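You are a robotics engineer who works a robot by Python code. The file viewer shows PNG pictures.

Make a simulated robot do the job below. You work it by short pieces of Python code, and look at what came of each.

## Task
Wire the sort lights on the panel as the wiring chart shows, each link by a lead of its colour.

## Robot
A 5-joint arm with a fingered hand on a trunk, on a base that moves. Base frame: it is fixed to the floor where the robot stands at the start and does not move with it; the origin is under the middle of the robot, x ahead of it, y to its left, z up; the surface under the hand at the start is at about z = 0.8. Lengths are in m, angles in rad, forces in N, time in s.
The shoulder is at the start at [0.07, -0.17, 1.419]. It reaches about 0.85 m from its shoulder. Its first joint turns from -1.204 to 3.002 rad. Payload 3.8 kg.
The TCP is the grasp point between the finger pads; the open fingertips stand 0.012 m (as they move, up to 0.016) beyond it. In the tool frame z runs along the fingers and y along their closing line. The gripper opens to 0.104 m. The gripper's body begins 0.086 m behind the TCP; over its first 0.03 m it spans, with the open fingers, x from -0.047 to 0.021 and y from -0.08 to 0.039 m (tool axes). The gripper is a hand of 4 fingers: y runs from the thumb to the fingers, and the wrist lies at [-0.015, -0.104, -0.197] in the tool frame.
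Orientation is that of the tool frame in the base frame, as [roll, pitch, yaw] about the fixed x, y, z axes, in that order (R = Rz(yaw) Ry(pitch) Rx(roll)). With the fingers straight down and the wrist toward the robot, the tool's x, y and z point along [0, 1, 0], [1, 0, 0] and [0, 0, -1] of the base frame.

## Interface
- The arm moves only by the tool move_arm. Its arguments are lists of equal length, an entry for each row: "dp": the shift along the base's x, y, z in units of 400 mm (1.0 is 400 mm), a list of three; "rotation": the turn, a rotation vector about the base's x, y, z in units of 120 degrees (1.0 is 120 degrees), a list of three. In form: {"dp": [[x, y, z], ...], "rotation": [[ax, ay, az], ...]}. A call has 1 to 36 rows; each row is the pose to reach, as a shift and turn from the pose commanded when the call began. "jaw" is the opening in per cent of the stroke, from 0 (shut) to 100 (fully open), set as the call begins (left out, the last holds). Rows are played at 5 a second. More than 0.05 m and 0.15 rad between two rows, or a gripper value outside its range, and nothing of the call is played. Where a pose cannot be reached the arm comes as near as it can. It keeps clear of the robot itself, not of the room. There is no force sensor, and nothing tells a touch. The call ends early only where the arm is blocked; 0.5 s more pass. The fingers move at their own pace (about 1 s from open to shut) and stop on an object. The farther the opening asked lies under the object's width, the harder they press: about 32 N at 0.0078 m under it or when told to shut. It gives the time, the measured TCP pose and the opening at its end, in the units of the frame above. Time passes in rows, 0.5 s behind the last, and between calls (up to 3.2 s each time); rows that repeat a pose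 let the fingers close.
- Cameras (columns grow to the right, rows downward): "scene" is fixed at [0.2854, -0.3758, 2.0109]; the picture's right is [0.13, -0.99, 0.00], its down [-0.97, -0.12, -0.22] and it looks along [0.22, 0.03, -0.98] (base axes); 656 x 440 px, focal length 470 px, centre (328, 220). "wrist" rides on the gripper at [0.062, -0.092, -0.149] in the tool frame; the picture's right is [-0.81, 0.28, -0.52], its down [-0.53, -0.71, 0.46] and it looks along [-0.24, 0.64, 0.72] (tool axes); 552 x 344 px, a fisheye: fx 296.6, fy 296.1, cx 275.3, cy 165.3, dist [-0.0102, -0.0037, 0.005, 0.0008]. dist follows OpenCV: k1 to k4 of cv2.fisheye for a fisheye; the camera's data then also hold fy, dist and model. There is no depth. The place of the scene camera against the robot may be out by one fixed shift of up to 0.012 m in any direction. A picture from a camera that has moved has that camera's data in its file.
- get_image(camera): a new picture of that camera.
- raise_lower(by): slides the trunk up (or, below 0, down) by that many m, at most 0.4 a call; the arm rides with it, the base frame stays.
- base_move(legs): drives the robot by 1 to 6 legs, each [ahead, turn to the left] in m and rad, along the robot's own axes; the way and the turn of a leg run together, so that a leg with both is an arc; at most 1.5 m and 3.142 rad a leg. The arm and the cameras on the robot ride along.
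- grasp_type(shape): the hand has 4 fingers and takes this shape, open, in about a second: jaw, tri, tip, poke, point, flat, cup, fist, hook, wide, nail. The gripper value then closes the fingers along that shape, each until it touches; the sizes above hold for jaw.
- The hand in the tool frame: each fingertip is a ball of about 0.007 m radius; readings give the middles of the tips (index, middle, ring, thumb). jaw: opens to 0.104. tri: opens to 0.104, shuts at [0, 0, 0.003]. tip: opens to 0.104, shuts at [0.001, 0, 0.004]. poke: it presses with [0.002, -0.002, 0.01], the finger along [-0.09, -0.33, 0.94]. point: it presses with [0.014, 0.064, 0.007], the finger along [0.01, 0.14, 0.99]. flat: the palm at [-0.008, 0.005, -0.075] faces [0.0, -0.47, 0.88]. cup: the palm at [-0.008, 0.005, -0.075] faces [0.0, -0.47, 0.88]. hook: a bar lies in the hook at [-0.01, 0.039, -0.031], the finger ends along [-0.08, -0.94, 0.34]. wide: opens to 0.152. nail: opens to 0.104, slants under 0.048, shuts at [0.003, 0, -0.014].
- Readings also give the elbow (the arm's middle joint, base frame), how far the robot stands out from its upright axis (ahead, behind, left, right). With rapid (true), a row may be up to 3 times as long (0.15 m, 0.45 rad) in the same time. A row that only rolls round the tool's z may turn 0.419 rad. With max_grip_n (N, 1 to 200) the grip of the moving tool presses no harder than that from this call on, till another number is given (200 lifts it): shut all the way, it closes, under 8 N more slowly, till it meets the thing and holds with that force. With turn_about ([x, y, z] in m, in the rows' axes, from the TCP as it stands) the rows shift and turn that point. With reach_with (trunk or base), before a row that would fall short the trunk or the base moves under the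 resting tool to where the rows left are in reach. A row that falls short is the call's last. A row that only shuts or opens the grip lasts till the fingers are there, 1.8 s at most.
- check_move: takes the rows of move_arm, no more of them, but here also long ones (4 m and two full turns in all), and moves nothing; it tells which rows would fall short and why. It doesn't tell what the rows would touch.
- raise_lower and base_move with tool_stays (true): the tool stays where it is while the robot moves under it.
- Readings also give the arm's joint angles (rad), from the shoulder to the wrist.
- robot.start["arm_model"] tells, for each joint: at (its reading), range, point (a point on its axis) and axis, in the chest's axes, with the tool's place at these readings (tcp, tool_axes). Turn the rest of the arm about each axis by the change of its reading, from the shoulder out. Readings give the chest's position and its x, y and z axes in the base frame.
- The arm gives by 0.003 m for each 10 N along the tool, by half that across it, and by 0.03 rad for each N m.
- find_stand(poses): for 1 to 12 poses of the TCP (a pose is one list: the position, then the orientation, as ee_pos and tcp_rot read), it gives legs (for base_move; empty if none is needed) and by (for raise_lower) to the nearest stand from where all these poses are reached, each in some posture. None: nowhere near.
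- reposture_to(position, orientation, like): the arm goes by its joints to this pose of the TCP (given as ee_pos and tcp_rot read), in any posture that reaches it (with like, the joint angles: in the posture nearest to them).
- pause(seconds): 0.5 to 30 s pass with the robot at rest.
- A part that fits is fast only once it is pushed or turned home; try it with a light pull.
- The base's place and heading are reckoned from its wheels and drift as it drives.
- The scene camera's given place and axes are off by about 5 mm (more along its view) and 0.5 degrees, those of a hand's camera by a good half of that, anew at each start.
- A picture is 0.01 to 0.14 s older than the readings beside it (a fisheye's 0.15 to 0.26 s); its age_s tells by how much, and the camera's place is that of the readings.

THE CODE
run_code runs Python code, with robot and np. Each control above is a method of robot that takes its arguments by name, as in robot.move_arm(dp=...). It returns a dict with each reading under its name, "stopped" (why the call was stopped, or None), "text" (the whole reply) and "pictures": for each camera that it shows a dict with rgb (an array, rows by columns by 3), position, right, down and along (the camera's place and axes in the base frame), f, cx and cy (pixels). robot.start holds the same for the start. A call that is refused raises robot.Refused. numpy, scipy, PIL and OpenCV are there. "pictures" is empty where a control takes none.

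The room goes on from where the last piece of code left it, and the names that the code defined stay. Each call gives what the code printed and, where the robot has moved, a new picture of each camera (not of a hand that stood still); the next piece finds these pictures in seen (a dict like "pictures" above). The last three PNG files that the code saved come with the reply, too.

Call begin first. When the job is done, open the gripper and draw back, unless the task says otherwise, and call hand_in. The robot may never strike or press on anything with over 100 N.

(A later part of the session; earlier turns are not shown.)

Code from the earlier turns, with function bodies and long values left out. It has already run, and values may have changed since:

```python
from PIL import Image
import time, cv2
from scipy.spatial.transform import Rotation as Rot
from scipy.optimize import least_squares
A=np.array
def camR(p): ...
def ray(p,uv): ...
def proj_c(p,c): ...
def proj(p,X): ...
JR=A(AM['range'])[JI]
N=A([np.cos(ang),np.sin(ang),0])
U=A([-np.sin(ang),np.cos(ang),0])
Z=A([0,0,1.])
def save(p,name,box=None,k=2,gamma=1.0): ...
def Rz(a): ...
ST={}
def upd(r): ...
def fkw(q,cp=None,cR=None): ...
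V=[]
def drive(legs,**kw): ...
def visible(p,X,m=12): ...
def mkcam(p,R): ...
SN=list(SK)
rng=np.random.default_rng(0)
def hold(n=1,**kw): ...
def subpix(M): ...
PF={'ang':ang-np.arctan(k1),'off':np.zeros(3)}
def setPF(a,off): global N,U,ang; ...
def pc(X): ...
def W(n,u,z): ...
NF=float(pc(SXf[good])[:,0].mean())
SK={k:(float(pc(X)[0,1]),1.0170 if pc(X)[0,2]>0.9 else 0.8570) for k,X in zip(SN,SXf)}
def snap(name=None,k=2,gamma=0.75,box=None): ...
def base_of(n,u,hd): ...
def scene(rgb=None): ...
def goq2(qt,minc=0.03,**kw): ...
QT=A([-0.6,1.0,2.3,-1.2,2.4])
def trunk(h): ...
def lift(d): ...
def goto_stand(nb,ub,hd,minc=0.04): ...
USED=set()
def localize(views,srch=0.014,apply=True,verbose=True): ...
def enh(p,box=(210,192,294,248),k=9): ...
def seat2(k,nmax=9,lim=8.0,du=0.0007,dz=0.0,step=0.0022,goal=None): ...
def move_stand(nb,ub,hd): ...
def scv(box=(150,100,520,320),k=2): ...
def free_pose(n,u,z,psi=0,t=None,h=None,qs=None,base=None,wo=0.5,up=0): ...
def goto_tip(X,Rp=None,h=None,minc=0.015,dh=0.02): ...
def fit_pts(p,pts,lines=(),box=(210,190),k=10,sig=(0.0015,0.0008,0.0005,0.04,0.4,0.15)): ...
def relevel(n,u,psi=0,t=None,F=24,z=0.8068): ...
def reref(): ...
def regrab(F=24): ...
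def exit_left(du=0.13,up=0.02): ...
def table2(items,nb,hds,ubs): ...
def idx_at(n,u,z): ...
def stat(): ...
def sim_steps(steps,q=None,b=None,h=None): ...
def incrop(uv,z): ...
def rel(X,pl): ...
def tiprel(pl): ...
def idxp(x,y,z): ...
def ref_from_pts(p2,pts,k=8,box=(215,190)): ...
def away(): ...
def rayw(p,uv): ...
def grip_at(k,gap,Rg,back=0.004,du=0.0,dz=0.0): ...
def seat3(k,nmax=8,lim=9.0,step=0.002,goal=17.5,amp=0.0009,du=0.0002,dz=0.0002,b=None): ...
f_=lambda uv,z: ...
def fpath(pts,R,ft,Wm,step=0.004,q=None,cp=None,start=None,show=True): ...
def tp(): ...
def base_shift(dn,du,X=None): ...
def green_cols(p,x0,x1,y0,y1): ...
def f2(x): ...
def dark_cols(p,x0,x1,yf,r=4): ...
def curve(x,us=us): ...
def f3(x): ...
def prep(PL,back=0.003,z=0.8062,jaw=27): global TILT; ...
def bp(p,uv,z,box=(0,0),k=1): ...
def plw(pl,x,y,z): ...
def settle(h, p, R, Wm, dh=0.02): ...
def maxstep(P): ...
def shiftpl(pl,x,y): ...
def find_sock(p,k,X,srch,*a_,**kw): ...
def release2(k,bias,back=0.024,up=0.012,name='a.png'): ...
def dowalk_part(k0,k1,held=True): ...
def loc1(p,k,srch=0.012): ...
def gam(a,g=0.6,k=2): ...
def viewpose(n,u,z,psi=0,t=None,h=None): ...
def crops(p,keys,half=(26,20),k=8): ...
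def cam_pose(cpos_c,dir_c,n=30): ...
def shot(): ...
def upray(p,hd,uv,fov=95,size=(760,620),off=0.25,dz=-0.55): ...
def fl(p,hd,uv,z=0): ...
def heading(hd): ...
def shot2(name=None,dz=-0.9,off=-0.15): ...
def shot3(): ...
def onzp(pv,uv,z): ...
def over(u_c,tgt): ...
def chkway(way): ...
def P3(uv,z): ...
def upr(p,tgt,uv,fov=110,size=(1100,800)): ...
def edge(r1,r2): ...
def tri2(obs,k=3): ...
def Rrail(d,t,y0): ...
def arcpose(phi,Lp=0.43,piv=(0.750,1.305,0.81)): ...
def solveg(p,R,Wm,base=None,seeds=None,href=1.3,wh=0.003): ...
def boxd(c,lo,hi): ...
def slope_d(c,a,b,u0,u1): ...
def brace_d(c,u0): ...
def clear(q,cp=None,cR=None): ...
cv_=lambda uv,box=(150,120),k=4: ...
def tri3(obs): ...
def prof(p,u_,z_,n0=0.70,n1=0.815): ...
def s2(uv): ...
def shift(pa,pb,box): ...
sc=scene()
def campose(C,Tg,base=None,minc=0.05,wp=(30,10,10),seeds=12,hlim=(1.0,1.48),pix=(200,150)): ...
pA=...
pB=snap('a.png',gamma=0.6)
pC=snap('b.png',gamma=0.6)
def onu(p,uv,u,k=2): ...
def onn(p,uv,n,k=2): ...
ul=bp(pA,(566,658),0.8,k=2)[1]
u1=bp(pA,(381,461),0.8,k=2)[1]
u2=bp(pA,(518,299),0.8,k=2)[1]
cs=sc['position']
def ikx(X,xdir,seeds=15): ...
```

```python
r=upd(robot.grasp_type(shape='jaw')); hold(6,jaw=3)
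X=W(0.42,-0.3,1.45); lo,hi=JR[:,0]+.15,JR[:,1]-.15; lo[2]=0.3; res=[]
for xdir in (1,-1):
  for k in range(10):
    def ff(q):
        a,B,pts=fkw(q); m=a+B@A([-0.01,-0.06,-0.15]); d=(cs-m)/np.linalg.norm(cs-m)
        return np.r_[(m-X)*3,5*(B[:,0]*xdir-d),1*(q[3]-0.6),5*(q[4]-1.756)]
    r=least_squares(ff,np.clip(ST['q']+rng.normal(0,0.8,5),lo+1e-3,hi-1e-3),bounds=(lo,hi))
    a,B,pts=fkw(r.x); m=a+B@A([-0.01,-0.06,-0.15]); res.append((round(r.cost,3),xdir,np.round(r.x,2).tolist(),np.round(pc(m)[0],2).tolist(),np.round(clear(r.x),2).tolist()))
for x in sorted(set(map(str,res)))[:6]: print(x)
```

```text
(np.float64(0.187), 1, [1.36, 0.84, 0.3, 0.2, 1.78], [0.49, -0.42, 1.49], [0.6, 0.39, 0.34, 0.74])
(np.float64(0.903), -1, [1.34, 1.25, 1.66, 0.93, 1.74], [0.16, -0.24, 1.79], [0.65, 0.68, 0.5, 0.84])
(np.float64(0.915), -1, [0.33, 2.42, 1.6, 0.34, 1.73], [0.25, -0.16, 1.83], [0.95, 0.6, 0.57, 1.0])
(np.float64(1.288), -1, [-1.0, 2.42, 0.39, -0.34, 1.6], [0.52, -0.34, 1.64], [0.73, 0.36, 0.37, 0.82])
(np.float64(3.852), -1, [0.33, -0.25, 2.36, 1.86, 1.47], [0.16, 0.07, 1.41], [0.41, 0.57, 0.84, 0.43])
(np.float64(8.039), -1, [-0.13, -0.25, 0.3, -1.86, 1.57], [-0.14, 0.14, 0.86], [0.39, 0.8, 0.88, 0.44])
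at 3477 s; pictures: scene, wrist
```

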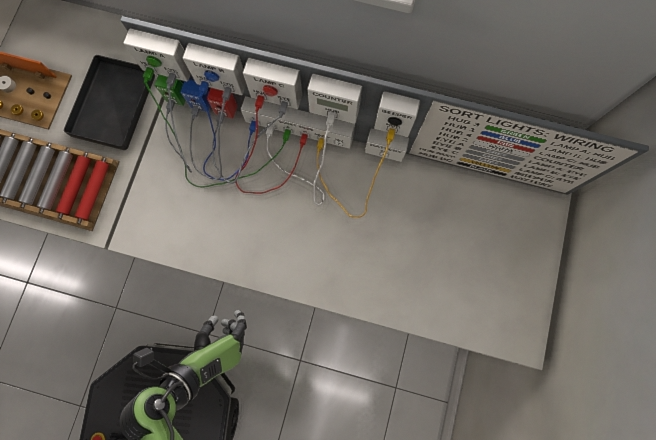

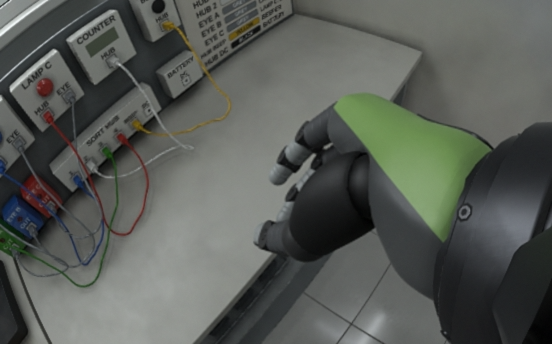

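```python
print(goq2(A([1.38,0.9,0.45,0.3,1.756]),0.05)); hold(5,jaw=3); stat(); print([l for l in ST['r']['text'].split('\n') if 'fingertips' in l])
def profile(s,x0=0.0,yr=(-0.26,0.10),zr=(-0.36,0.04),k=2500,p=None,R=None,gamma=0.6):
    p=ST['p'] if p is None else p; R=ST['R'] if R is None else R
    ys=np.arange(yr[0],yr[1],1/k); zs=np.arange(zr[0],zr[1],1/k); Y,Z_=np.meshgrid(ys,zs)
    P=p+np.stack([np.full(Y.size,x0),Y.ravel(),Z_.ravel()],1)@R.T; uv=proj(s,P).astype(np.float32)
    im=cv2.remap((255*(s['rgb']/255.)**gamma).astype(np.uint8),uv[:,0].reshape(Y.shape),uv[:,1].reshape(Y.shape),cv2.INTER_CUBIC)
    ov=im.copy()
    for y in np.arange(np.ceil(yr[0]/0.02)*0.02,yr[1],0.02):
        c=int((y-yr[0])*k); cv2.line(ov,(c,0),(c,im.shape[0]),(255,0,0) if abs(y)<1e-6 else (0,120,255),1); cv2.putText(im,'%d'%round(y*100),(c+2,12),0,0.4,(255,0,0),1)
    for z in np.arange(np.ceil(zr[0]/0.02)*0.02,zr[1],0.02):
        c=int((z-zr[0])*k); cv2.line(ov,(0,c),(im.shape[1],c),(255,0,0) if abs(z)<1e-6 else (0,120,255),1); cv2.putText(im,'%d'%round(z*100),(2,c-2),0,0.4,(255,0,0),1)
    return cv2.addWeighted(im,0.65,ov,0.35,0)
sP=scene(); PP=(ST['p'].copy(),ST['R'].copy(),ST['q'].copy()); print((cs-ST['p'])@ST['R'])
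Image.fromarray(profile(sP,x0=-0.01)).save('a.png')
```

```text
True
tool [ 0.585 -0.461  1.661] base [-0.15   0.155  1.468] 10.5 gw 0.0019
['fingertips: [[0.0065, 0.0074, 0.0034], [-0.0113, 0.0095, 0.0035], [-0.027, 0.0097, 0.0], [0.0, -0.0095, 0.0035]]']
[ 0.4506  0.0246 -0.0537]
at 3489 s; pictures: scene, wrist, a.png
```

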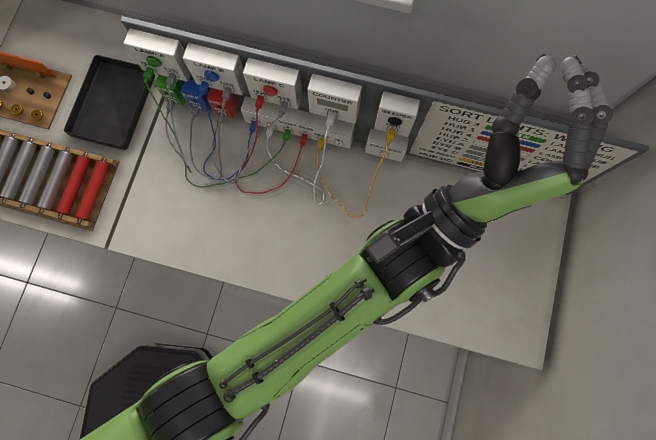

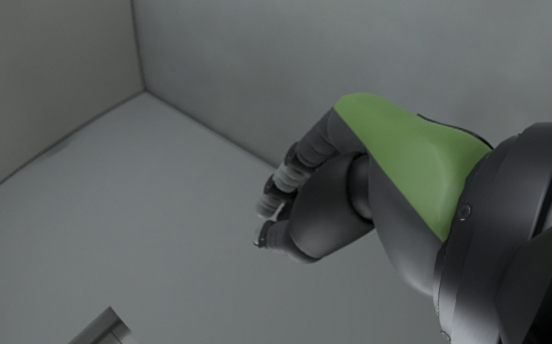

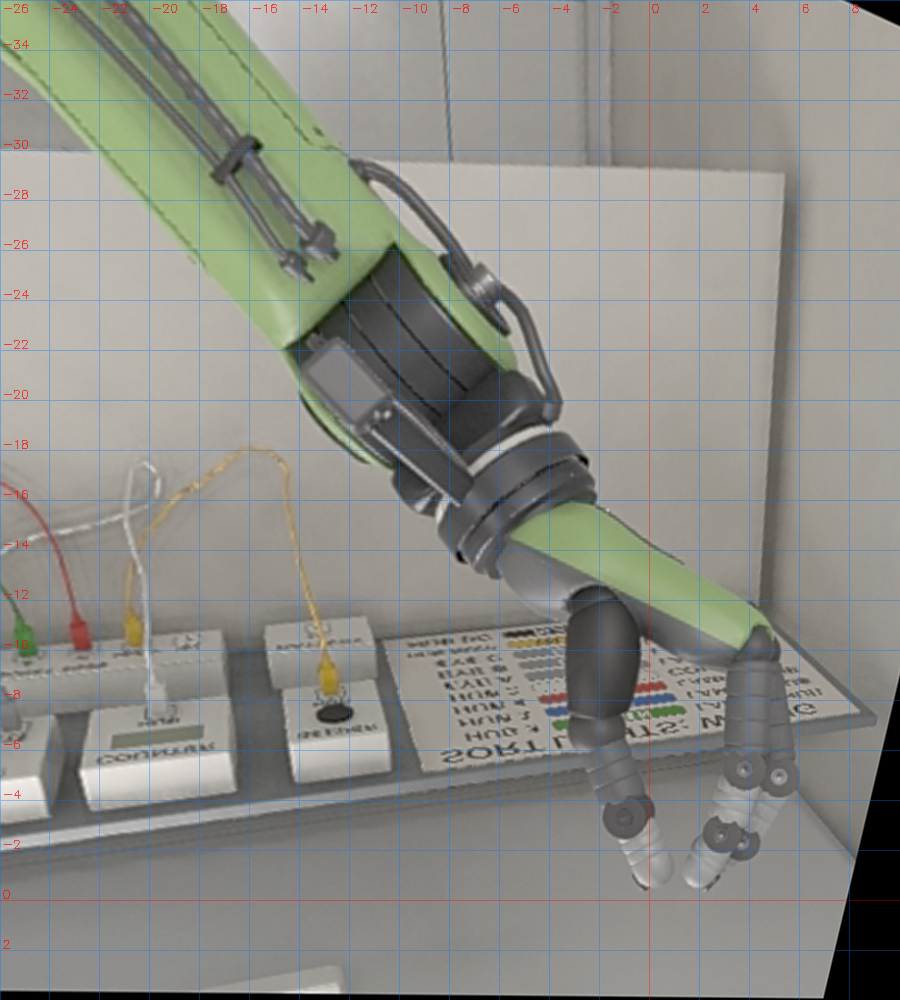

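```python
hold(5,jaw=40)
# sphere model of hand (tool frame): x,y,z,r
HS=A([[0,-0.01,0.003,0.008],[0,-0.02,-0.018,0.010],[0,-0.03,-0.05,0.012],[0.005,-0.03,-0.08,0.018],[0.005,-0.03,-0.10,0.018],
 [0.007,0.018,-0.011,0.009],[0.01,0.028,-0.037,0.010],[0.01,0.03,-0.085,0.012],[-0.011,0.027,-0.008,0.009],[-0.011,0.042,-0.034,0.010],[-0.03,0.04,-0.036,0.010],[-0.035,0.028,-0.085,0.012],[-0.012,0.03,-0.087,0.012],
 [0.002,0.0,-0.10,0.02],[-0.027,0.0,-0.10,0.02],[0.0,-0.035,-0.12,0.025],[-0.025,-0.035,-0.12,0.025],[-0.015,-0.066,-0.146,0.037],[-0.015,-0.082,-0.168,0.038],[-0.015,-0.104,-0.197,0.046],
 [0.068,-0.098,-0.155,0.021],[0.04,-0.088,-0.155,0.015]])
PT=1.132
def spheres(q,cp=None,cR=None):
    p,R,pts=fkw(q,cp,cR); X=[p+HS[:,:3]@R.T]; r=[HS[:,3]]
    s=np.linspace(0.1,1,10)[:,None]; X.append(pts[3]+(pts[2]-pts[3])*s); r.append(0.042+0.012*s[:,0]**2)
    X.append(pts[2]+(pts[1]-pts[2])*s); r.append(np.full(10,0.055))
    return pc(np.vstack(X)),np.concatenate(r)
def obst(c):
    return dict(panel=boxd(c,(0.82,-0.83,0),(0.832,0.255,PT)),mods=boxd(c,(0.745,-0.42,0),(0.82,0.245,1.11)),sill=boxd(c,(0.974,-0.34,1.147),(1.1,0.78,1.182)),wall=1.029-c[:,0],rwall=c[:,1]+0.85,
      brace=np.min([brace_d(c,u_) for u_ in (0.148,-0.303,-0.755)],axis=0),bench=boxd(c,(0.36,-0.83,0),(1.02,1.40,0.80)))
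def fine(q,cp=None,cR=None):
    c,r=spheres(q,cp,cR); return {k:round(float((v-r).min()),3) for k,v in obst(c).items()}
def solveC(nb,hd,nT=0.955,ZT=1.0,phi=0,ub=-0.1,seeds=12,q4min=0.15):
    b=base_of(nb,ub,np.radians(hd)); cR=Rz(b[2]); yd=N*np.cos(np.radians(phi))+Z*np.sin(np.radians(phi)); out={}
    lo,hi=np.r_[JR[:,0]+.06,0.9],np.r_[JR[:,1]-.06,1.48]; lo[2]=q4min
    for k in range(seeds):
        def ff(x):
            a,B,pts=fkw(x[:5],A([b[0],b[1],x[5]]),cR); c=pc(a)[0]
            return np.r_[50*(c[0]-nT),50*(c[2]-ZT),5*(B[:,1]-yd),0.1*(B[:,2]+Z)]
        x0=np.r_[rng.uniform(-1.1,2.9),1.3,0.4,rng.uniform(-1.5,1.5),rng.uniform(-3,3),1.2]
        r=least_squares(ff,np.clip(x0,lo+1e-3,hi-1e-3),bounds=(lo,hi))
        if r.cost<0.05: out[tuple(np.round(r.x,1))]=(r.cost,r.x)
    for c_,x in sorted(out.values(),key=lambda t:t[0])[:4]:
        cp=A([b[0],b[1],x[5]]); a,B,pts=fkw(x[:5],cp,cR); f_=fine(x[:5],cp,cR)
        print(nb,hd,round(c_,3),np.round(x,2),'tcp',np.round(pc(a)[0],3),'z_u',round(np.degrees(np.arcsin(B[:,2]@U))),'wrist',np.round(pc(pts[3])[0],3),'elbow',np.round(pc(pts[2])[0],2),f_['panel'],f_['mods'],f_['sill'])
for nb,hd in [(0.07,90),(0.06,67),(0.095,45),(0.1,30),(0.1,0)]: solveC(nb,hd)
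```

```text
0.07 90 0.0 [ 1.46  1.42  0.31 -1.23  0.19  1.12] tcp [0.955 0.088 1.   ] z_u 0 wrist [0.851 0.073 1.197] elbow [0.57 0.02 1.14] 0.013 0.022 0.031
0.07 90 0.0 [ 1.42  1.37  0.15 -1.06  0.25  1.17] tcp [0.955 0.115 1.   ] z_u 0 wrist [0.851 0.1   1.197] elbow [0.57 0.04 1.19] 0.013 0.037 0.031
0.07 90 0.0 [ 1.43  1.38  0.22 -1.14  0.24  1.15] tcp [0.955 0.109 1.   ] z_u 0 wrist [0.851 0.094 1.197] elbow [0.57 0.04 1.17] 0.013 0.033 0.031
0.07 90 0.0 [ 1.47  1.44  0.34 -1.26  0.16  1.11] tcp [0.955 0.075 1.   ] z_u 0 wrist [0.851 0.06  1.197] elbow [0.58 0.02 1.14] 0.013 0.019 0.031
0.06 67 0.0 [ 1.69  1.33  0.29 -1.25 -0.2   1.1 ] tcp [ 0.955 -0.195  1.   ] z_u 0 wrist [ 0.851 -0.21   1.197] elbow [ 0.58 -0.16  1.14] 0.013 0.019 0.031
0.06 67 0.0 [ 1.37  0.96  0.35 -1.18  0.27  1.17] tcp [0.955 0.052 1.   ] z_u 0 wrist [0.851 0.037 1.197] elbow [ 0.58 -0.03  1.16] 0.013 0.028 0.031
0.06 67 0.0 [ 1.35  0.94  0.24 -1.05  0.3   1.21] tcp [0.955 0.062 1.   ] z_u 0 wrist [0.851 0.047 1.197] elbow [ 0.57 -0.02  1.2 ] 0.013 0.037 0.031
0.06 67 0.0 [ 1.66  1.29  0.35 -1.31 -0.15  1.08] tcp [ 0.955 -0.168  1.   ] z_u 0 wrist [ 0.851 -0.183  1.197] elbow [ 0.58 -0.14  1.12] 0.013 0.012 0.031
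0.095 45 0.0 [ 1.78  1.04  0.25 -1.31 -0.3   1.06] tcp [ 0.955 -0.325  1.   ] z_u 0 wrist [ 0.851 -0.34   1.197] elbow [ 0.59 -0.26  1.13] 0.013 0.013 0.031
0.095 45 0.0 [ 1.56  0.77  0.64 -1.55  0.02  1.03] tcp [ 0.955 -0.146  1.   ] z_u 0 wrist [ 0.851 -0.161  1.197] elbow [ 0.6  -0.17  1.05] -0.001 -0.021 0.031
0.095 45 0.0 [ 1.16  0.54  0.15 -0.75  0.35  1.37] tcp [ 0.955 -0.023  1.   ] z_u 0 wrist [ 0.851 -0.038  1.197] elbow [ 0.58 -0.1   1.28] 0.013 0.037 0.031
0.095 45 0.0 [ 1.76  1.01  0.32 -1.37 -0.26  1.05] tcp [ 0.955 -0.307  1.   ] z_u 0 wrist [ 0.851 -0.322  1.197] elbow [ 0.59 -0.25  1.11] 0.01 0.005 0.031
0.1 30 0.0 [ 1.73  0.66  0.17 -1.23 -0.17  1.07] tcp [ 0.955 -0.291  1.   ] z_u 0 wrist [ 0.851 -0.306  1.197] elbow [ 0.57 -0.26  1.14] 0.013 0.022 0.031
0.1 30 0.0 [ 1.29  0.39  0.61 -1.28  0.18  1.19] tcp [ 0.955 -0.107  1.   ] z_u 0 wrist [ 0.851 -0.122  1.197] elbow [ 0.58 -0.17  1.13] 0.013 0.016 0.031
0.1 30 0.0 [ 1.71  0.64  0.23 -1.27 -0.14  1.06] tcp [ 0.955 -0.278  1.   ] z_u 0 wrist [ 0.851 -0.293  1.197] elbow [ 0.58 -0.26  1.13] 0.013 0.017 0.031
0.1 30 0.0 [ 1.7   0.63  0.25 -1.29 -0.13  1.06] tcp [ 0.955 -0.271  1.   ] z_u 0 wrist [ 0.851 -0.286  1.197] elbow [ 0.58 -0.25  1.12] 0.013 0.015 0.031
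at 3491 s; pictures: scene, wrist
```

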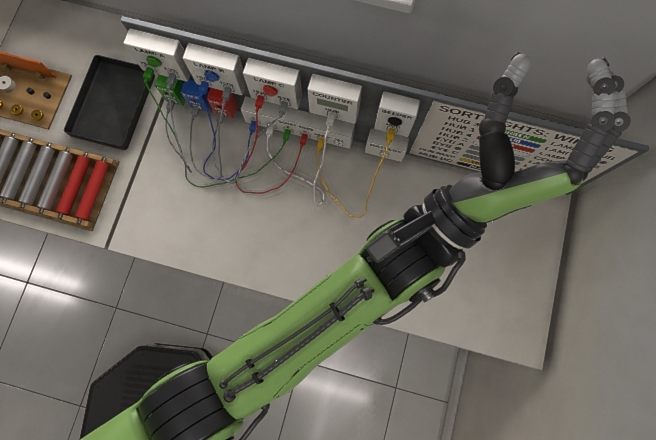

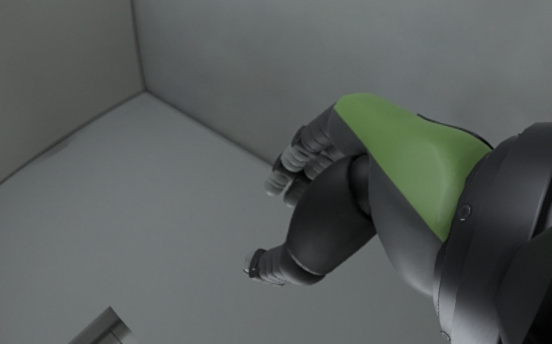

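```python
print(goq2(QT,0.05)); print(USED,SN)
h,q=campose((0.44,-0.22,1.02),(0.78,-0.30,0.88),minc=0.07,hlim=(1.2,1.48))
print(goq2(q,0.05)); trunk(h); upd(robot.pause(seconds=0.5)); pL=snap('a.png'); stat()
print(localize([pL],0.02,apply=False))
```

```text
True
{'HB', 'BEEP', 'LAh', 'H4', 'H2', 'EA', 'LCe', 'EB', 'LCh', 'LBe', 'H3', 'LBh', 'H1', 'LAe', 'CNT', 'EC'} ['LAh', 'LAe', 'LBh', 'LBe', 'LCh', 'LCe', 'CNT', 'BEEP', 'EA', 'EB', 'EC', 'H1', 'H2', 'H3', 'H4', 'HB', 'HDC', 'BAT']
cost 0.048 q [ 0.43  0.53  0.66 -0.    2.08  1.35] cam [ 0.44  -0.217  1.02 ] tcp [ 0.582 -0.239  0.898] pix [200. 153.] clear [0.07  0.168 0.543 0.485]
True
tool [ 0.582 -0.239  0.898] base [-0.149  0.155  1.346] 10.5 gw 0.0407
localize: too few 1
None
at 3509 s; pictures: scene, wrist, a.png
```

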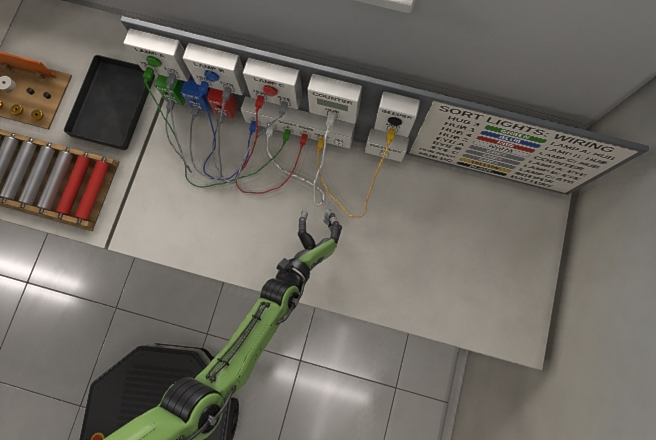

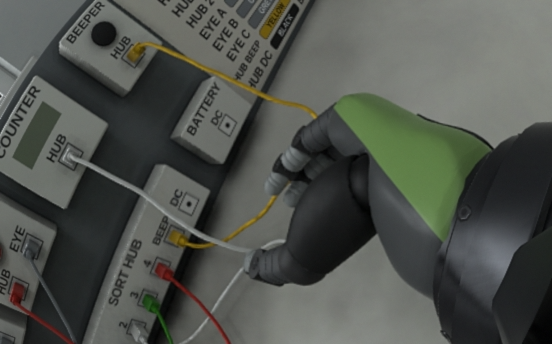

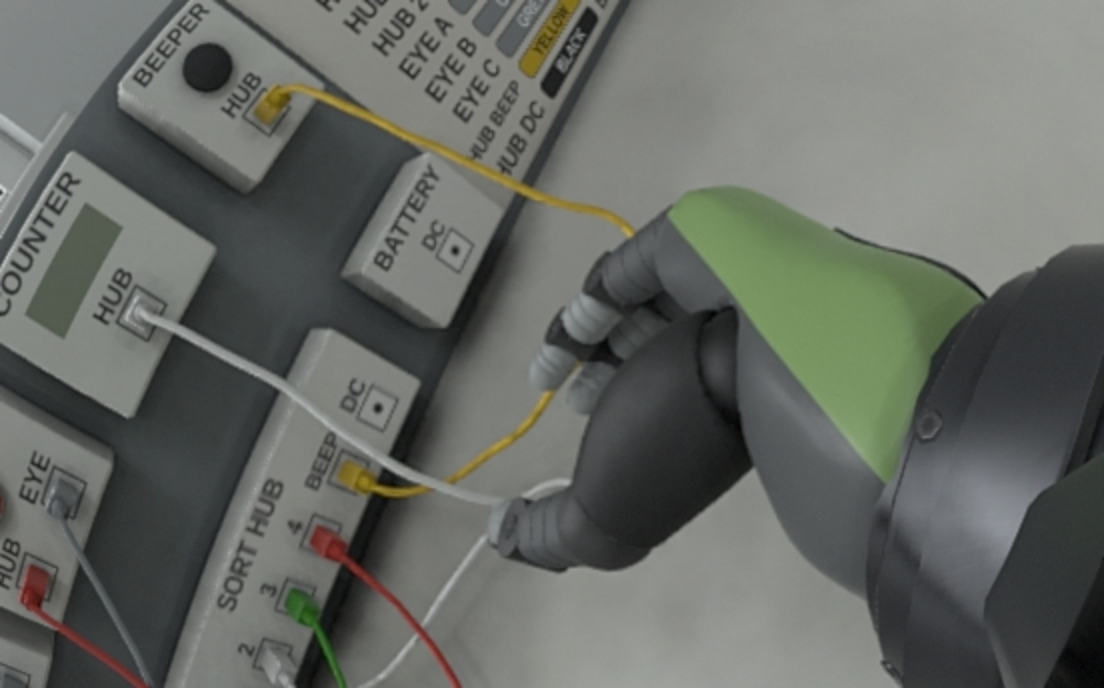

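```python
lift(0.10); stat()
print(NF,SK)
for i,p in enumerate(V[:40]):
    print(i,np.round(p['position'],2),np.round(p['along'],2),'PF' in p, p.get('PF'))
```

```text
tool [ 0.582 -0.238  0.996] base [-0.149  0.155  1.444] 10.5 gw 0.0407
0.7785900465433218 {'LAh': (0.21013935567495942, 1.017), 'LAe': (0.1543278287131219, 1.017), 'LBh': (0.07535069032673136, 1.017), 'LBe': (0.019223016743884592, 1.017), 'LCh': (-0.059936135970709715, 1.017), 'LCe': (-0.11562879474821337, 1.017), 'CNT': (-0.22732377969436363, 1.017), 'BEEP': (-0.36823673251149175, 1.017), 'EA': (0.21243733486745642, 0.857), 'EB': (0.14236773364901134, 0.857), 'EC': (0.07232019452827584, 0.857), 'H1': (-0.018019087013791124, 0.857), 'H2': (-0.0638542605410278, 0.857), 'H3': (-0.10993636991513597, 0.857), 'H4': (-0.1559366361699254, 0.857), 'HB': (-0.2018450910433574, 0.857), 'HDC': (-0.24820821414613858, 0.857), 'BAT': (-0.36823673251149175, 0.857)}
0 [ 0.4  -0.56  1.18] [ 0.67 -0.64 -0.37] False None
1 [ 0.35 -0.49  1.23] [ 0.38  0.27 -0.88] False None
2 [ 0.36 -0.49  1.31] [-0.12  0.71 -0.69] False None
3 [ 0.1  -0.37  1.09] [ 0.68  0.73 -0.09] False None
4 [ 0.02 -0.24  0.9 ] [ 0.85 -0.15 -0.51] False None
5 [ 0.09 -0.3   0.98] [ 0.56 -0.02 -0.83] False None
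6 [ 0.06 -0.45  0.94] [ 0.17 -0.06 -0.98] False None
7 [ 0.02 -0.48  0.92] [-0.52 -0.3  -0.8 ] False None
8 [-0.39 -0.5   1.03] [-0.99 -0.11  0.13] False None
9 [-0.47 -0.3   0.98] [-0.98 -0.04  0.2 ] False None
10 [ 0.6  -0.01  1.08] [ 0.37 -0.34 -0.87] False None
11 [ 0.58 -0.01  1.13] [ 0.41 -0.42 -0.81] False None
12 [ 0.66 -0.01  1.09] [ 0.31  0.46 -0.83] False None
13 [ 0.54 -0.05  1.11] [ 0.44 -0.08 -0.89] False None
14 [ 0.52 -0.09  1.14] [ 0.65 -0.35 -0.68] False None
15 [ 0.56 -0.01  1.11] [ 0.47  0.39 -0.8 ] False None
16 [0.53 0.04 1.17] [ 0.78 -0.04 -0.63] False None
17 [0.48 0.   1.07] [ 0.84 -0.31 -0.45] False None
18 [0.5  0.06 1.12] [ 0.81  0.28 -0.51] False None
19 [ 0.51 -0.11  1.01] [ 0.79 -0.2  -0.58] False None
20 [ 0.52 -0.07  1.  ] [ 0.73 -0.52 -0.46] False None
21 [0.56 0.05 0.96] [ 0.45 -0.83 -0.32] False None
22 [ 0.59 -0.17  0.97] [ 0.13 -0.99 -0.03] False None
23 [0.61 0.05 1.09] [ 0.44  0.03 -0.9 ] False None
24 [0.53 0.16 1.18] [ 0.56 -0.2  -0.81] False None
25 [ 0.54 -0.02  0.98] [ 0.6  -0.56 -0.57] True (np.float64(-0.13072951835508367), array([0., 0., 0.]))
26 [0.66 0.08 0.92] [ 0.06 -0.93 -0.35] True (np.float64(-0.13072951835508367), array([0., 0., 0.]))
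27 [ 0.59 -0.08  0.96] [ 0.34  0.82 -0.47] True (np.float64(-0.13072951835508367), array([0., 0., 0.]))
28 [ 0.52 -0.12  0.89] [ 0.25  0.96 -0.12] True (np.float64(-0.13072951835508367), array([0., 0., 0.]))
29 [ 0.6  -0.16  0.9 ] [ 0.33  0.92 -0.19] True (np.float64(-0.13072951835508367), array([0., 0., 0.]))
30 [ 0.53 -0.04  1.13] [ 0.47 -0.23 -0.85] True (np.float64(-0.13072951835508367), array([0., 0., 0.]))
31 [0.55 0.02 0.99] [ 0.44 -0.64 -0.62] True (np.float64(-0.13089994138727376), array([ 0.0017, -0.0007,  0.    ]))
32 [ 0.57 -0.    0.97] [ 0.56 -0.44 -0.7 ] True (np.float64(-0.13089994138727376), array([ 0.0017, -0.0007,  0.    ]))
33 [ 0.57 -0.    0.97] [ 0.56 -0.44 -0.7 ] True (np.float64(-0.13089994138727376), array([ 0.0017, -0.0007,  0.    ]))
34 [ 0.57 -0.    0.97] [ 0.56 -0.44 -0.7 ] True (np.float64(-0.13089994138727376), array([ 0.0017, -0.0007,  0.    ]))
35 [ 0.57 -0.    0.97] [ 0.56 -0.44 -0.7 ] True (np.float64(-0.13089994138727376), array([ 0.0017, -0.0007,  0.    ]))
36 [ 0.57 -0.    1.  ] [ 0.56 -0.44 -0.7 ] True (np.float64(-0.13089994138727376), array([ 0.0017, -0.0007,  0.    ]))
37 [ 0.66 -0.14  1.02] [ 0.18 -0.7  -0.69] True (np.float64(-0.13089994138727376), array([ 0.0017, -0.0007,  0.    ]))
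38 [ 0.66 -0.14  1.02] [ 0.18 -0.7  -0.69] True (np.float64(-0.1287517815968317), array([ 0.0003, -0.0028,  0.    ]))
39 [ 0.66 -0.15  1.01] [ 0.23 -0.68 -0.69] True (np.float64(-0.1287517815968317), array([ 0.0003, -0.0028,  0.    ]))
at 3511 s; pictures: scene, wrist
```

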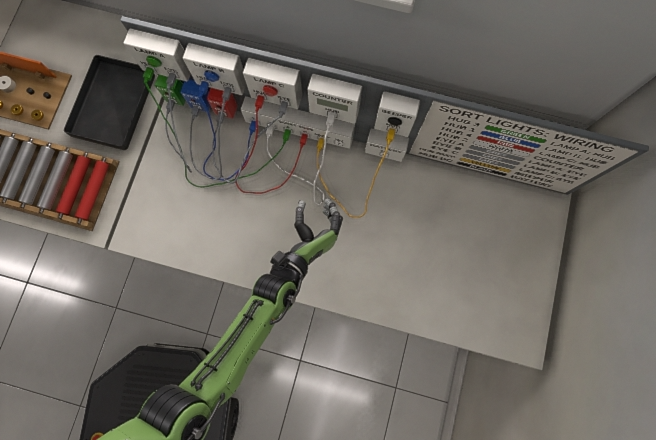

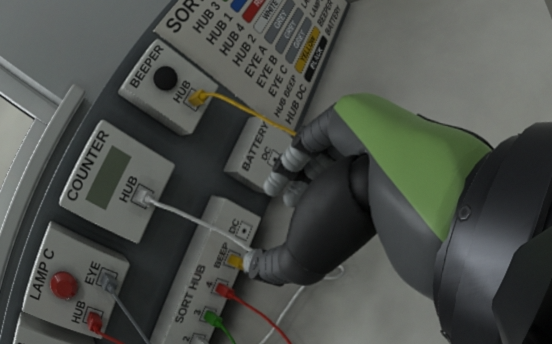

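```python
MU=(0.26,-0.42); MZ=(1.115,0.82); MR=0.0005
def face(p,a,off,ur=MU,zr=MZ,res=MR):
    N_=A([np.cos(a),np.sin(a),0]); U_=A([-np.sin(a),np.cos(a),0])
    us=np.arange(ur[0],ur[1],-res); zs=np.arange(zr[0],zr[1],-res); uu,zz=np.meshgrid(us,zs)
    X=(off+NF*N_+uu[...,None]*U_+zz[...,None]*Z).reshape(-1,3); uv=proj(p,X).reshape(*uu.shape,2).astype(np.float32)
    g=cv2.remap(p['rgb'].mean(2).astype(np.float32),uv[...,0],uv[...,1],cv2.INTER_CUBIC)
    d=X-p['position']; dist=np.linalg.norm(d,axis=1); w=(visible(p,X,m=4)*np.clip(d@N_/dist,0,1)/dist).reshape(uu.shape)
    return g,w
acc=0; ws=0
for i in range(10,25):
    p=V[i]; c=mkcam(p['tp'],p['tR']); c['rgb']=p['rgb']; g,w=face(c,-0.13072951835508367,np.zeros(3))
    g=g/np.maximum(cv2.GaussianBlur(g,(0,0),12),10); w=cv2.erode(w.astype(np.float32),np.ones((21,21)))**4; acc=acc+g*w; ws=ws+w
MOS=(acc/np.maximum(ws,1e-9)).astype(np.float32)
Image.fromarray(np.clip(MOS*170,0,255).astype(np.uint8)).save('a.png')
g,w=face(pL,PF['ang'],PF['off']); g=g/np.maximum(cv2.GaussianBlur(g,(0,0),12),10)
Image.fromarray(np.clip(g*170*(w>0),0,255).astype(np.uint8)).save('b.png')
```

```text
at 3511 s; pictures: a.png, b.png
```

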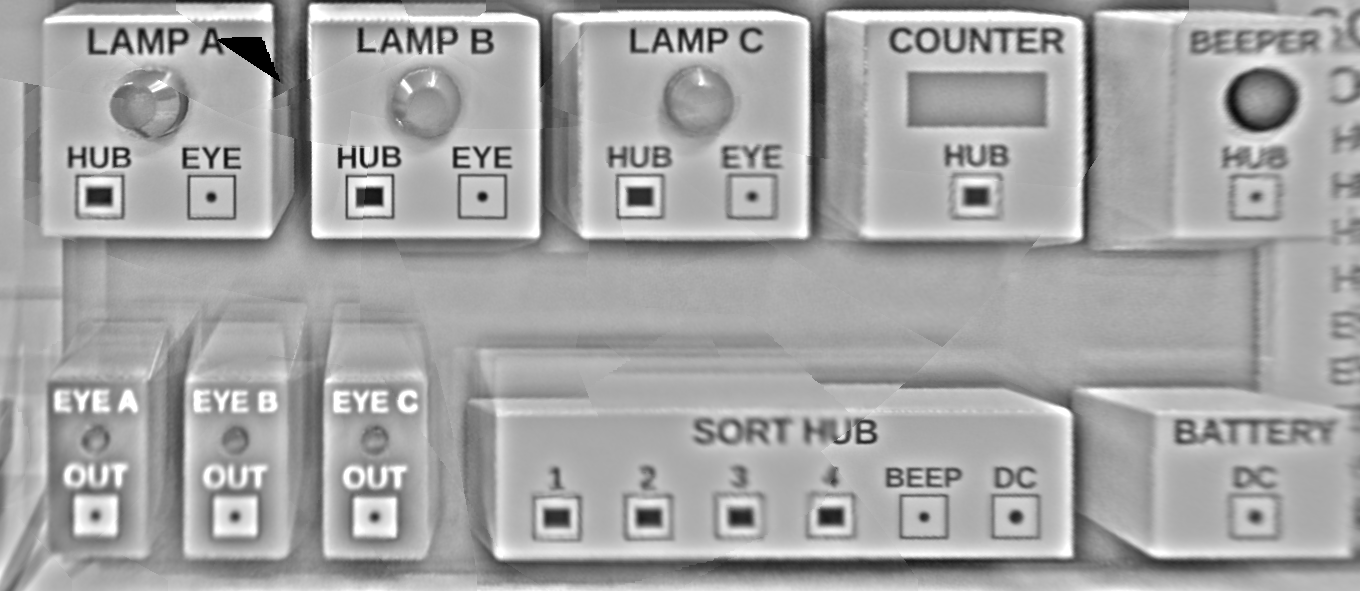

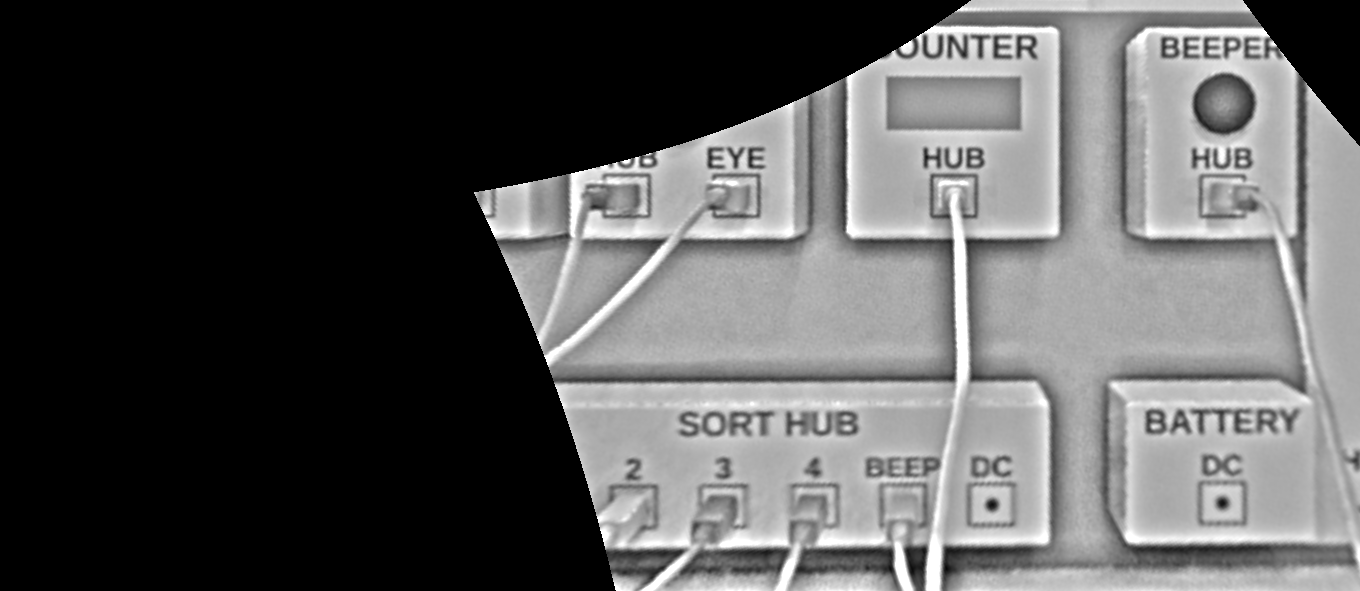

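```python
LM=[(100,158,38,15),(211,158,36,15),(369,157,38,15),(482,157,36,15),(639,157,38,15),(751,157,36,15),(976,156,38,15),(1255,157,38,15),
 (135,41,52,17),(425,41,72,17),(696,41,72,17),(930,41,46,17),(1020,41,46,17),(1250,41,64,17),(925,100,30,38),(1030,100,30,38),
 (96,402,44,15),(235,402,44,15),(375,402,44,15),(95,476,34,14),(235,476,34,14),(375,476,34,14),(740,432,50,16),(835,432,48,16),(923,477,42,14),(1015,500,30,44),(1255,500,30,44),(1235,432,64,16)]
def locL(p,srch=0.02,apply=True,thr=0.6,verbose=True):
    a,off=PF['ang'],PF['off'].copy(); x_tot=np.zeros(4)
    for it,sr in enumerate((srch,0.005,0.003)):
        N_=A([np.cos(a),np.sin(a),0]); U_=A([-np.sin(a),np.cos(a),0]); S=int(sr/MR); pad=sr+0.002; P_=int(round(pad/MR))
        g,w=face(p,a,off+x_tot[2]*Z,ur=(MU[0]+P_*MR,MU[1]-P_*MR),zr=(MZ[0]+P_*MR,MZ[1]-P_*MR)); g=g/np.maximum(cv2.GaussianBlur(g,(0,0),12),10); ob=[]
        for cx,cy,hw,hh in LM:
            if (w[cy+P_-hh:cy+P_+hh,cx+P_-hw:cx+P_+hw]<0.5).any(): continue
            M=cv2.matchTemplate(g[cy+P_-hh-S:cy+P_+hh+S,cx+P_-hw-S:cx+P_+hw+S].astype(np.float32),MOS[cy-hh:cy+hh,cx-hw:cx+hw],cv2.TM_CCOEFF_NORMED); i,j,s_=subpix(M)
            if s_<thr: continue
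            u_,z_=MU[0]-cx*MR,MZ[0]-cy*MR; Xf=off+x_tot[2]*Z+NF*N_+(u_-(i-S)*MR)*U_+(z_-(j-S)*MR)*Z; ob.append((u_,z_,proj(p,Xf)[0]))
        if len(ob)<3: print('locL too few',len(ob)); return None
        X0=A([off+NF*N_+o[0]*U_+o[1]*Z for o in ob]); ctr=X0.mean(0); uv=A([o[2] for o in ob])
        def ff(x):
            X=ctr+(X0-ctr)@Rz(x[3]).T+x[:3]
            return np.r_[(proj_c(p,(X-p['position'])@Rot.from_rotvec(x[4:]).as_matrix()@camR(p))-uv).ravel()/0.3,x[:2]/0.03,x[2]/0.001,x[3]/0.03,x[4:]/0.0015]
        o=least_squares(ff,np.zeros(7),loss='soft_l1',f_scale=2,x_scale=0.001); x=o.x
        off=ctr+Rz(x[3])@(off-ctr)+x[:3]; off[2]=0; a=a+x[3]; x_tot+=A([x[:3]@N_,x[:3]@U_,0,x[3]]); x_tot[2]=x[2]
    if verbose: print('locL n',len(ob),'shift mm',np.round(x_tot[:3]*1e3,1),'yaw',round(np.degrees(x_tot[3]),2),'rms',round(float(np.sqrt(np.mean(o.fun[:2*len(ob)]**2))*0.3),2),'sig',np.round(np.sqrt(np.diag(np.linalg.inv(o.jac.T@o.jac)))[:4]*1e3,1))
    if apply: setPF(a,off)
    return x_tot
locL(pL); pL2=snap(); locL(pL2,apply=False); print(localize([pL],0.004,apply=False)); stat()
# panel top height from the left-end pictures, relative to module top
print(pL2['rgb'].shape); save(pL2,'a.png',box=(0,40,140,344),k=4,gamma=0.7)
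```

```text
locL n 12 shift mm [12.5 11.4 -0.1] yaw 0.55 rms 0.26 sig [0.4 0.5 0.5 4.3]
locL n 14 shift mm [ 0.9 -0.3 -0.8] yaw 0.21 rms 0.25 sig [0.4 0.6 0.5 3.6]
loc ['HDC', 'BAT'] shift mm [-0.1  0.2  0.1] yaw deg 0.33 rms 0.01 sig [1.  0.7 0.6 5.9]
[-0.0001  0.0002  0.0001  0.0058  0.     -0.     -0.      0.0001  0.     -0.    ]
tool [ 0.57  -0.248  0.996] base [-0.158  0.153  1.444] 9.9 gw 0.0407
(344, 552, 3)
at 3511 s; pictures: a.png
```

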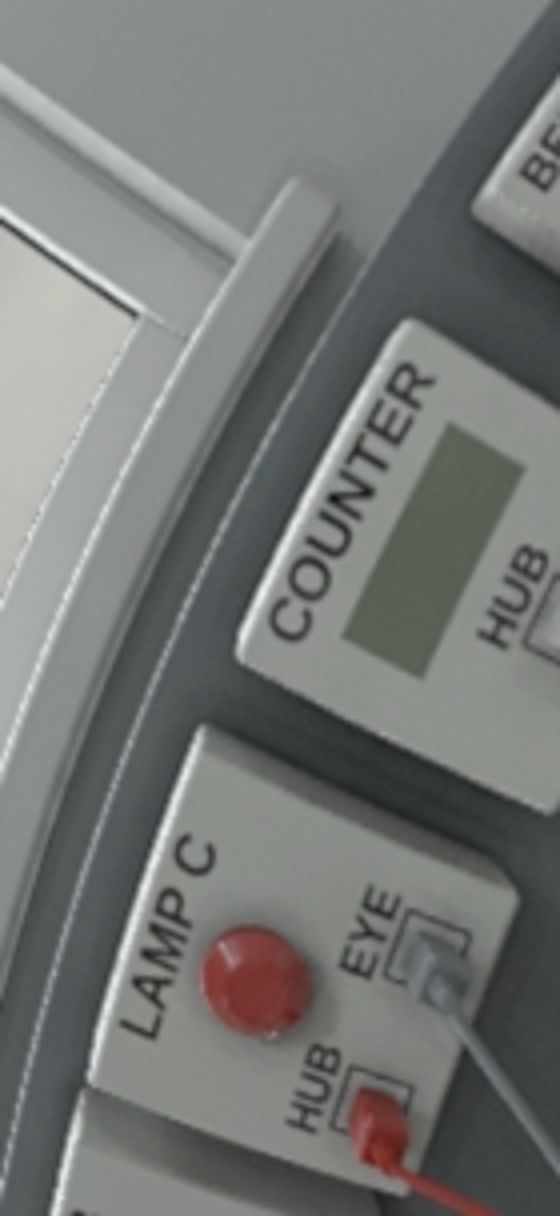

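```python
def c2(uv,box,k): return ((A(uv,float)+0.5)/k-0.5+A(box[:2])+0.5)*2-0.5
for uv in [(325,340),(200,590),(100,830),(440,165)]: print('ptop',onn(pL2,c2(uv,(0,40),4),0.82))
for uv in [(292,180),(100,545)]: print('silltop',onn(pL2,c2(uv,(0,40),4),0.975))
for uv in [(335,212),(130,600)]: print('silllow',onn(pL2,c2(uv,(0,40),4),0.975))
print('mod top',onn(pL2,c2((240,640),(0,40),4),NF))
trunk(1.47); print(goq2(QT,0.05))
drive([[-0.25,0]]); stat()
h,q=campose((0.02,0.0,0.62),(0.39,0.1,0.15),minc=0.10,hlim=(0.6,1.48),pix=(170,130))
```

```text
ptop [ 0.82   -0.2684  1.1231]
ptop [ 0.82   -0.1813  1.1222]
ptop [ 0.82   -0.0965  1.1237]
ptop [ 0.82   -0.3363  1.1214]
silltop [ 0.975  -0.3362  1.1779]
silltop [ 0.975  -0.1584  1.1741]
silllow [ 0.975  -0.3352  1.1522]
silllow [ 0.975  -0.1446  1.1512]
mod top [ 0.7786 -0.1791  1.1051]
True
tool [ 0.039 -0.18   1.086] base [-0.399  0.112  1.469] 10.0 gw 0.0407
cost 0.029 q [-0.09 -0.24  2.1  -1.36  2.9   0.89] cam [0.02 0.   0.62] tcp [0.112 0.11  0.497] pix [170. 130.] clear [0.224 0.642 0.836 0.321]
at 3519 s; pictures: scene, wrist
```

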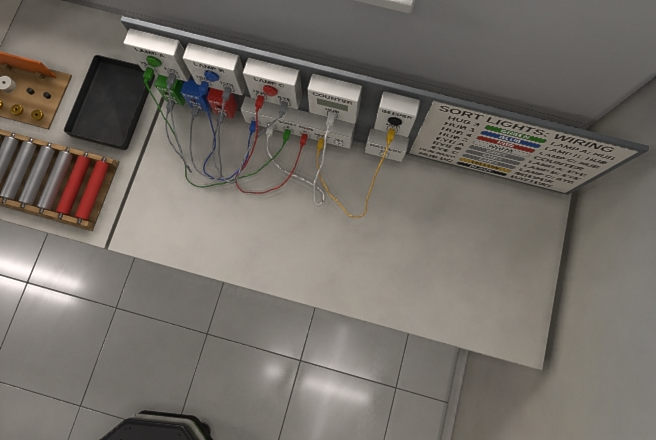

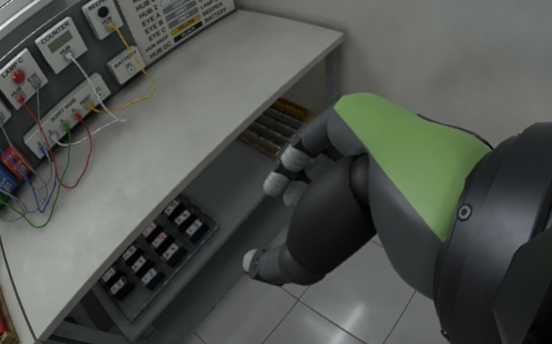

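```python
PT=1.124
heading(45); trunk(1.0); stat(); pS1=snap('a.png',gamma=0.6); trunk(0.75); stat(); pS2=snap('b.png',gamma=0.6)
```

```text
tool [0.125 0.132 0.617] base [-0.401  0.113  1.   ] 45.8 gw 0.0407
tool [0.124 0.131 0.368] base [-0.403  0.111  0.752] 45.8 gw 0.0407
at 3531 s; pictures: scene, wrist, a.png, b.png
```

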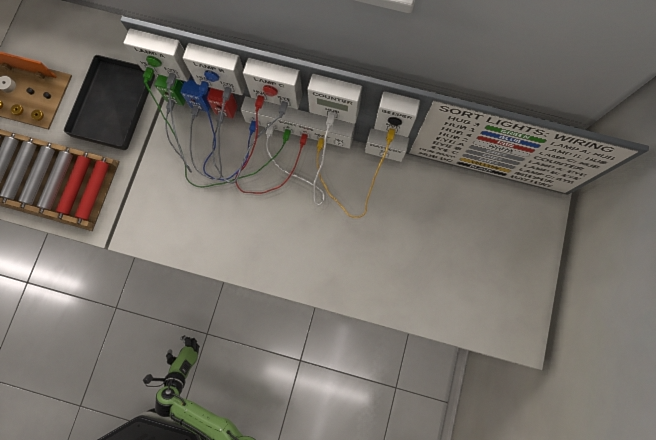

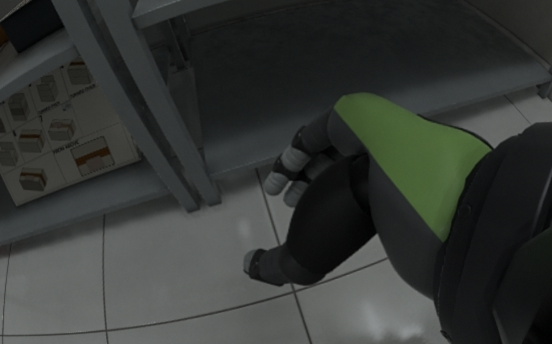

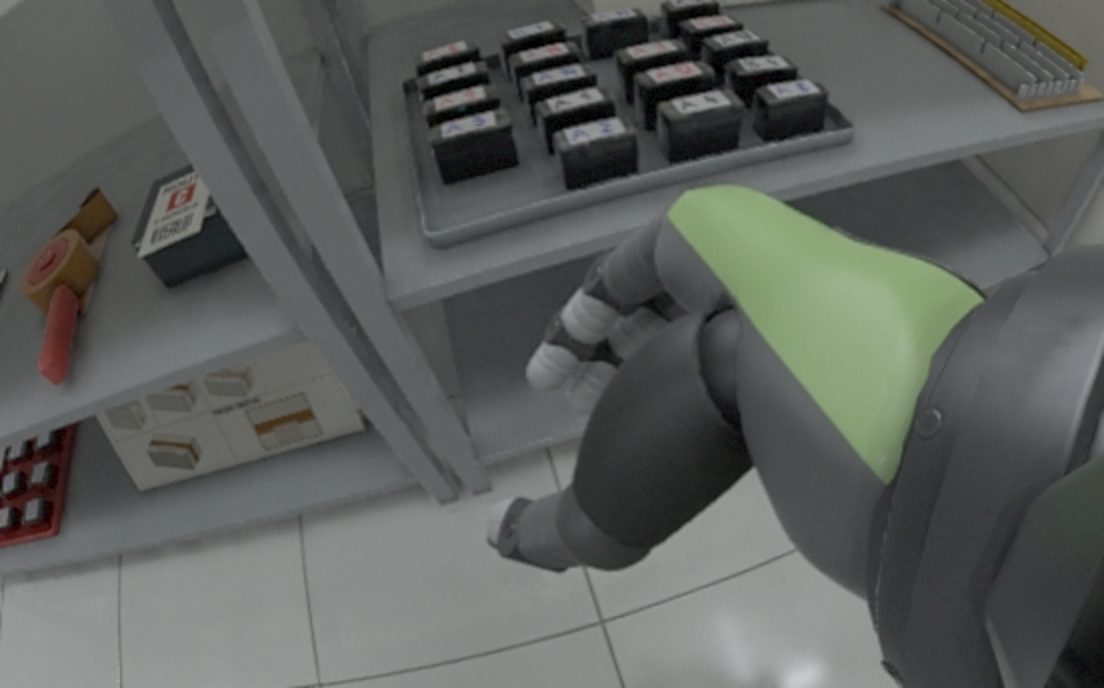

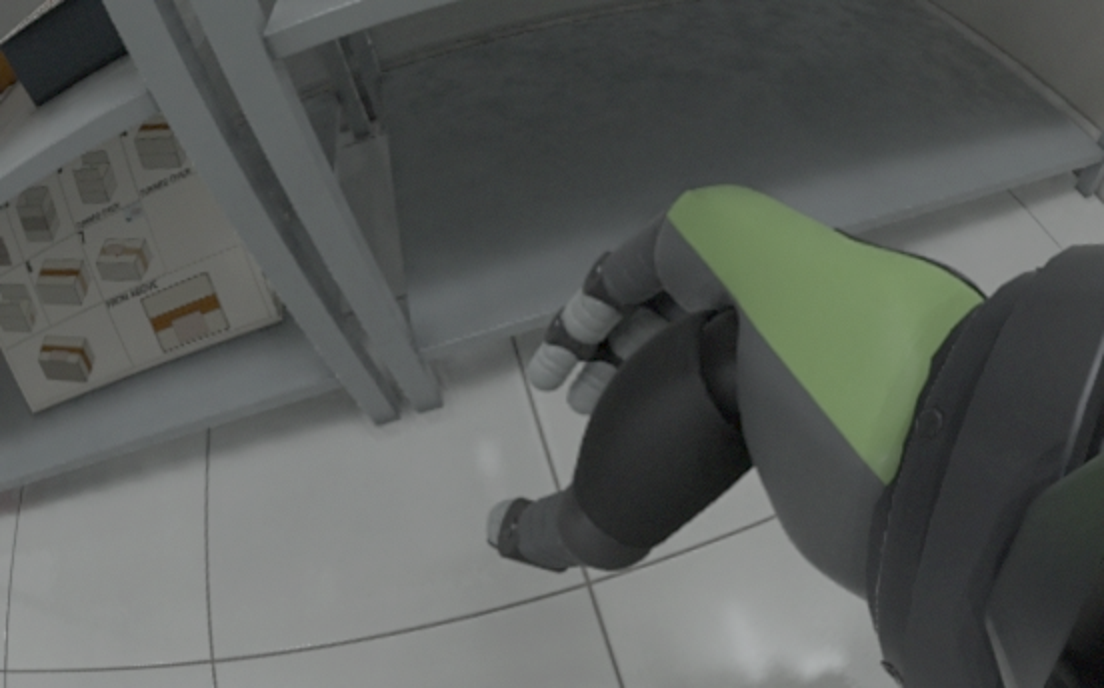

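```python
for nm,p,uv in [('leg1 L',pS2,(419,412)),('leg1 R',pS2,(442,405)),('leg0 L',pS2,(376,424)),('leg0 R',pS2,(399,417)),('leg1 L',pS1,(474,494)),('leg1 R',pS1,(491,489)),('leg right',pS2,(1085,196))]: print(nm,np.round(bp(p,uv,0.0,k=2),3))
print('leg tri',tri2([(pS2,(442,405)),(pS1,(491,489))],k=2))
print('mid shelf corner',tri2([(pS2,(265,36)),(pS1,(388,300))],k=2))
print('bottom shelf corner',tri2([(pS2,(420,348)),(pS1,(479,458))],k=2))
for uv in [(420,348),(540,314),(900,215),(1095,152)]: print(np.round(bp(pS2,uv,0.10,k=2),3),np.round(bp(pS2,uv,0.08,k=2),3))
trunk(1.47)
```

```text
leg1 L [0.384 0.256 0.   ]
leg1 R [0.385 0.229 0.   ]
leg0 L [0.384 0.307 0.   ]
leg0 R [0.385 0.279 0.   ]
leg1 L [0.386 0.255 0.   ]
leg1 R [0.386 0.23  0.   ]
leg right [ 0.394 -0.852  0.   ]
leg tri (array([ 0.3898,  0.2306, -0.008 ]), [[-0.0, 0.0], [0.0, -0.0]])
mid shelf corner (array([0.3889, 0.2262, 0.4272]), [[-0.7, 0.3], [0.5, -0.2]])
bottom shelf corner (array([0.3906, 0.2226, 0.0976]), [[-0.3, 0.1], [0.2, -0.1]])
[0.389 0.222 0.1  ] [0.405 0.226 0.08 ]
[0.387 0.103 0.1  ] [0.403 0.102 0.08 ]
[ 0.383 -0.318  0.1  ] [ 0.398 -0.338  0.08 ]
[ 0.401 -0.811  0.1  ] [ 0.417 -0.854  0.08 ]
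at 3540 s; pictures: scene, wrist
```

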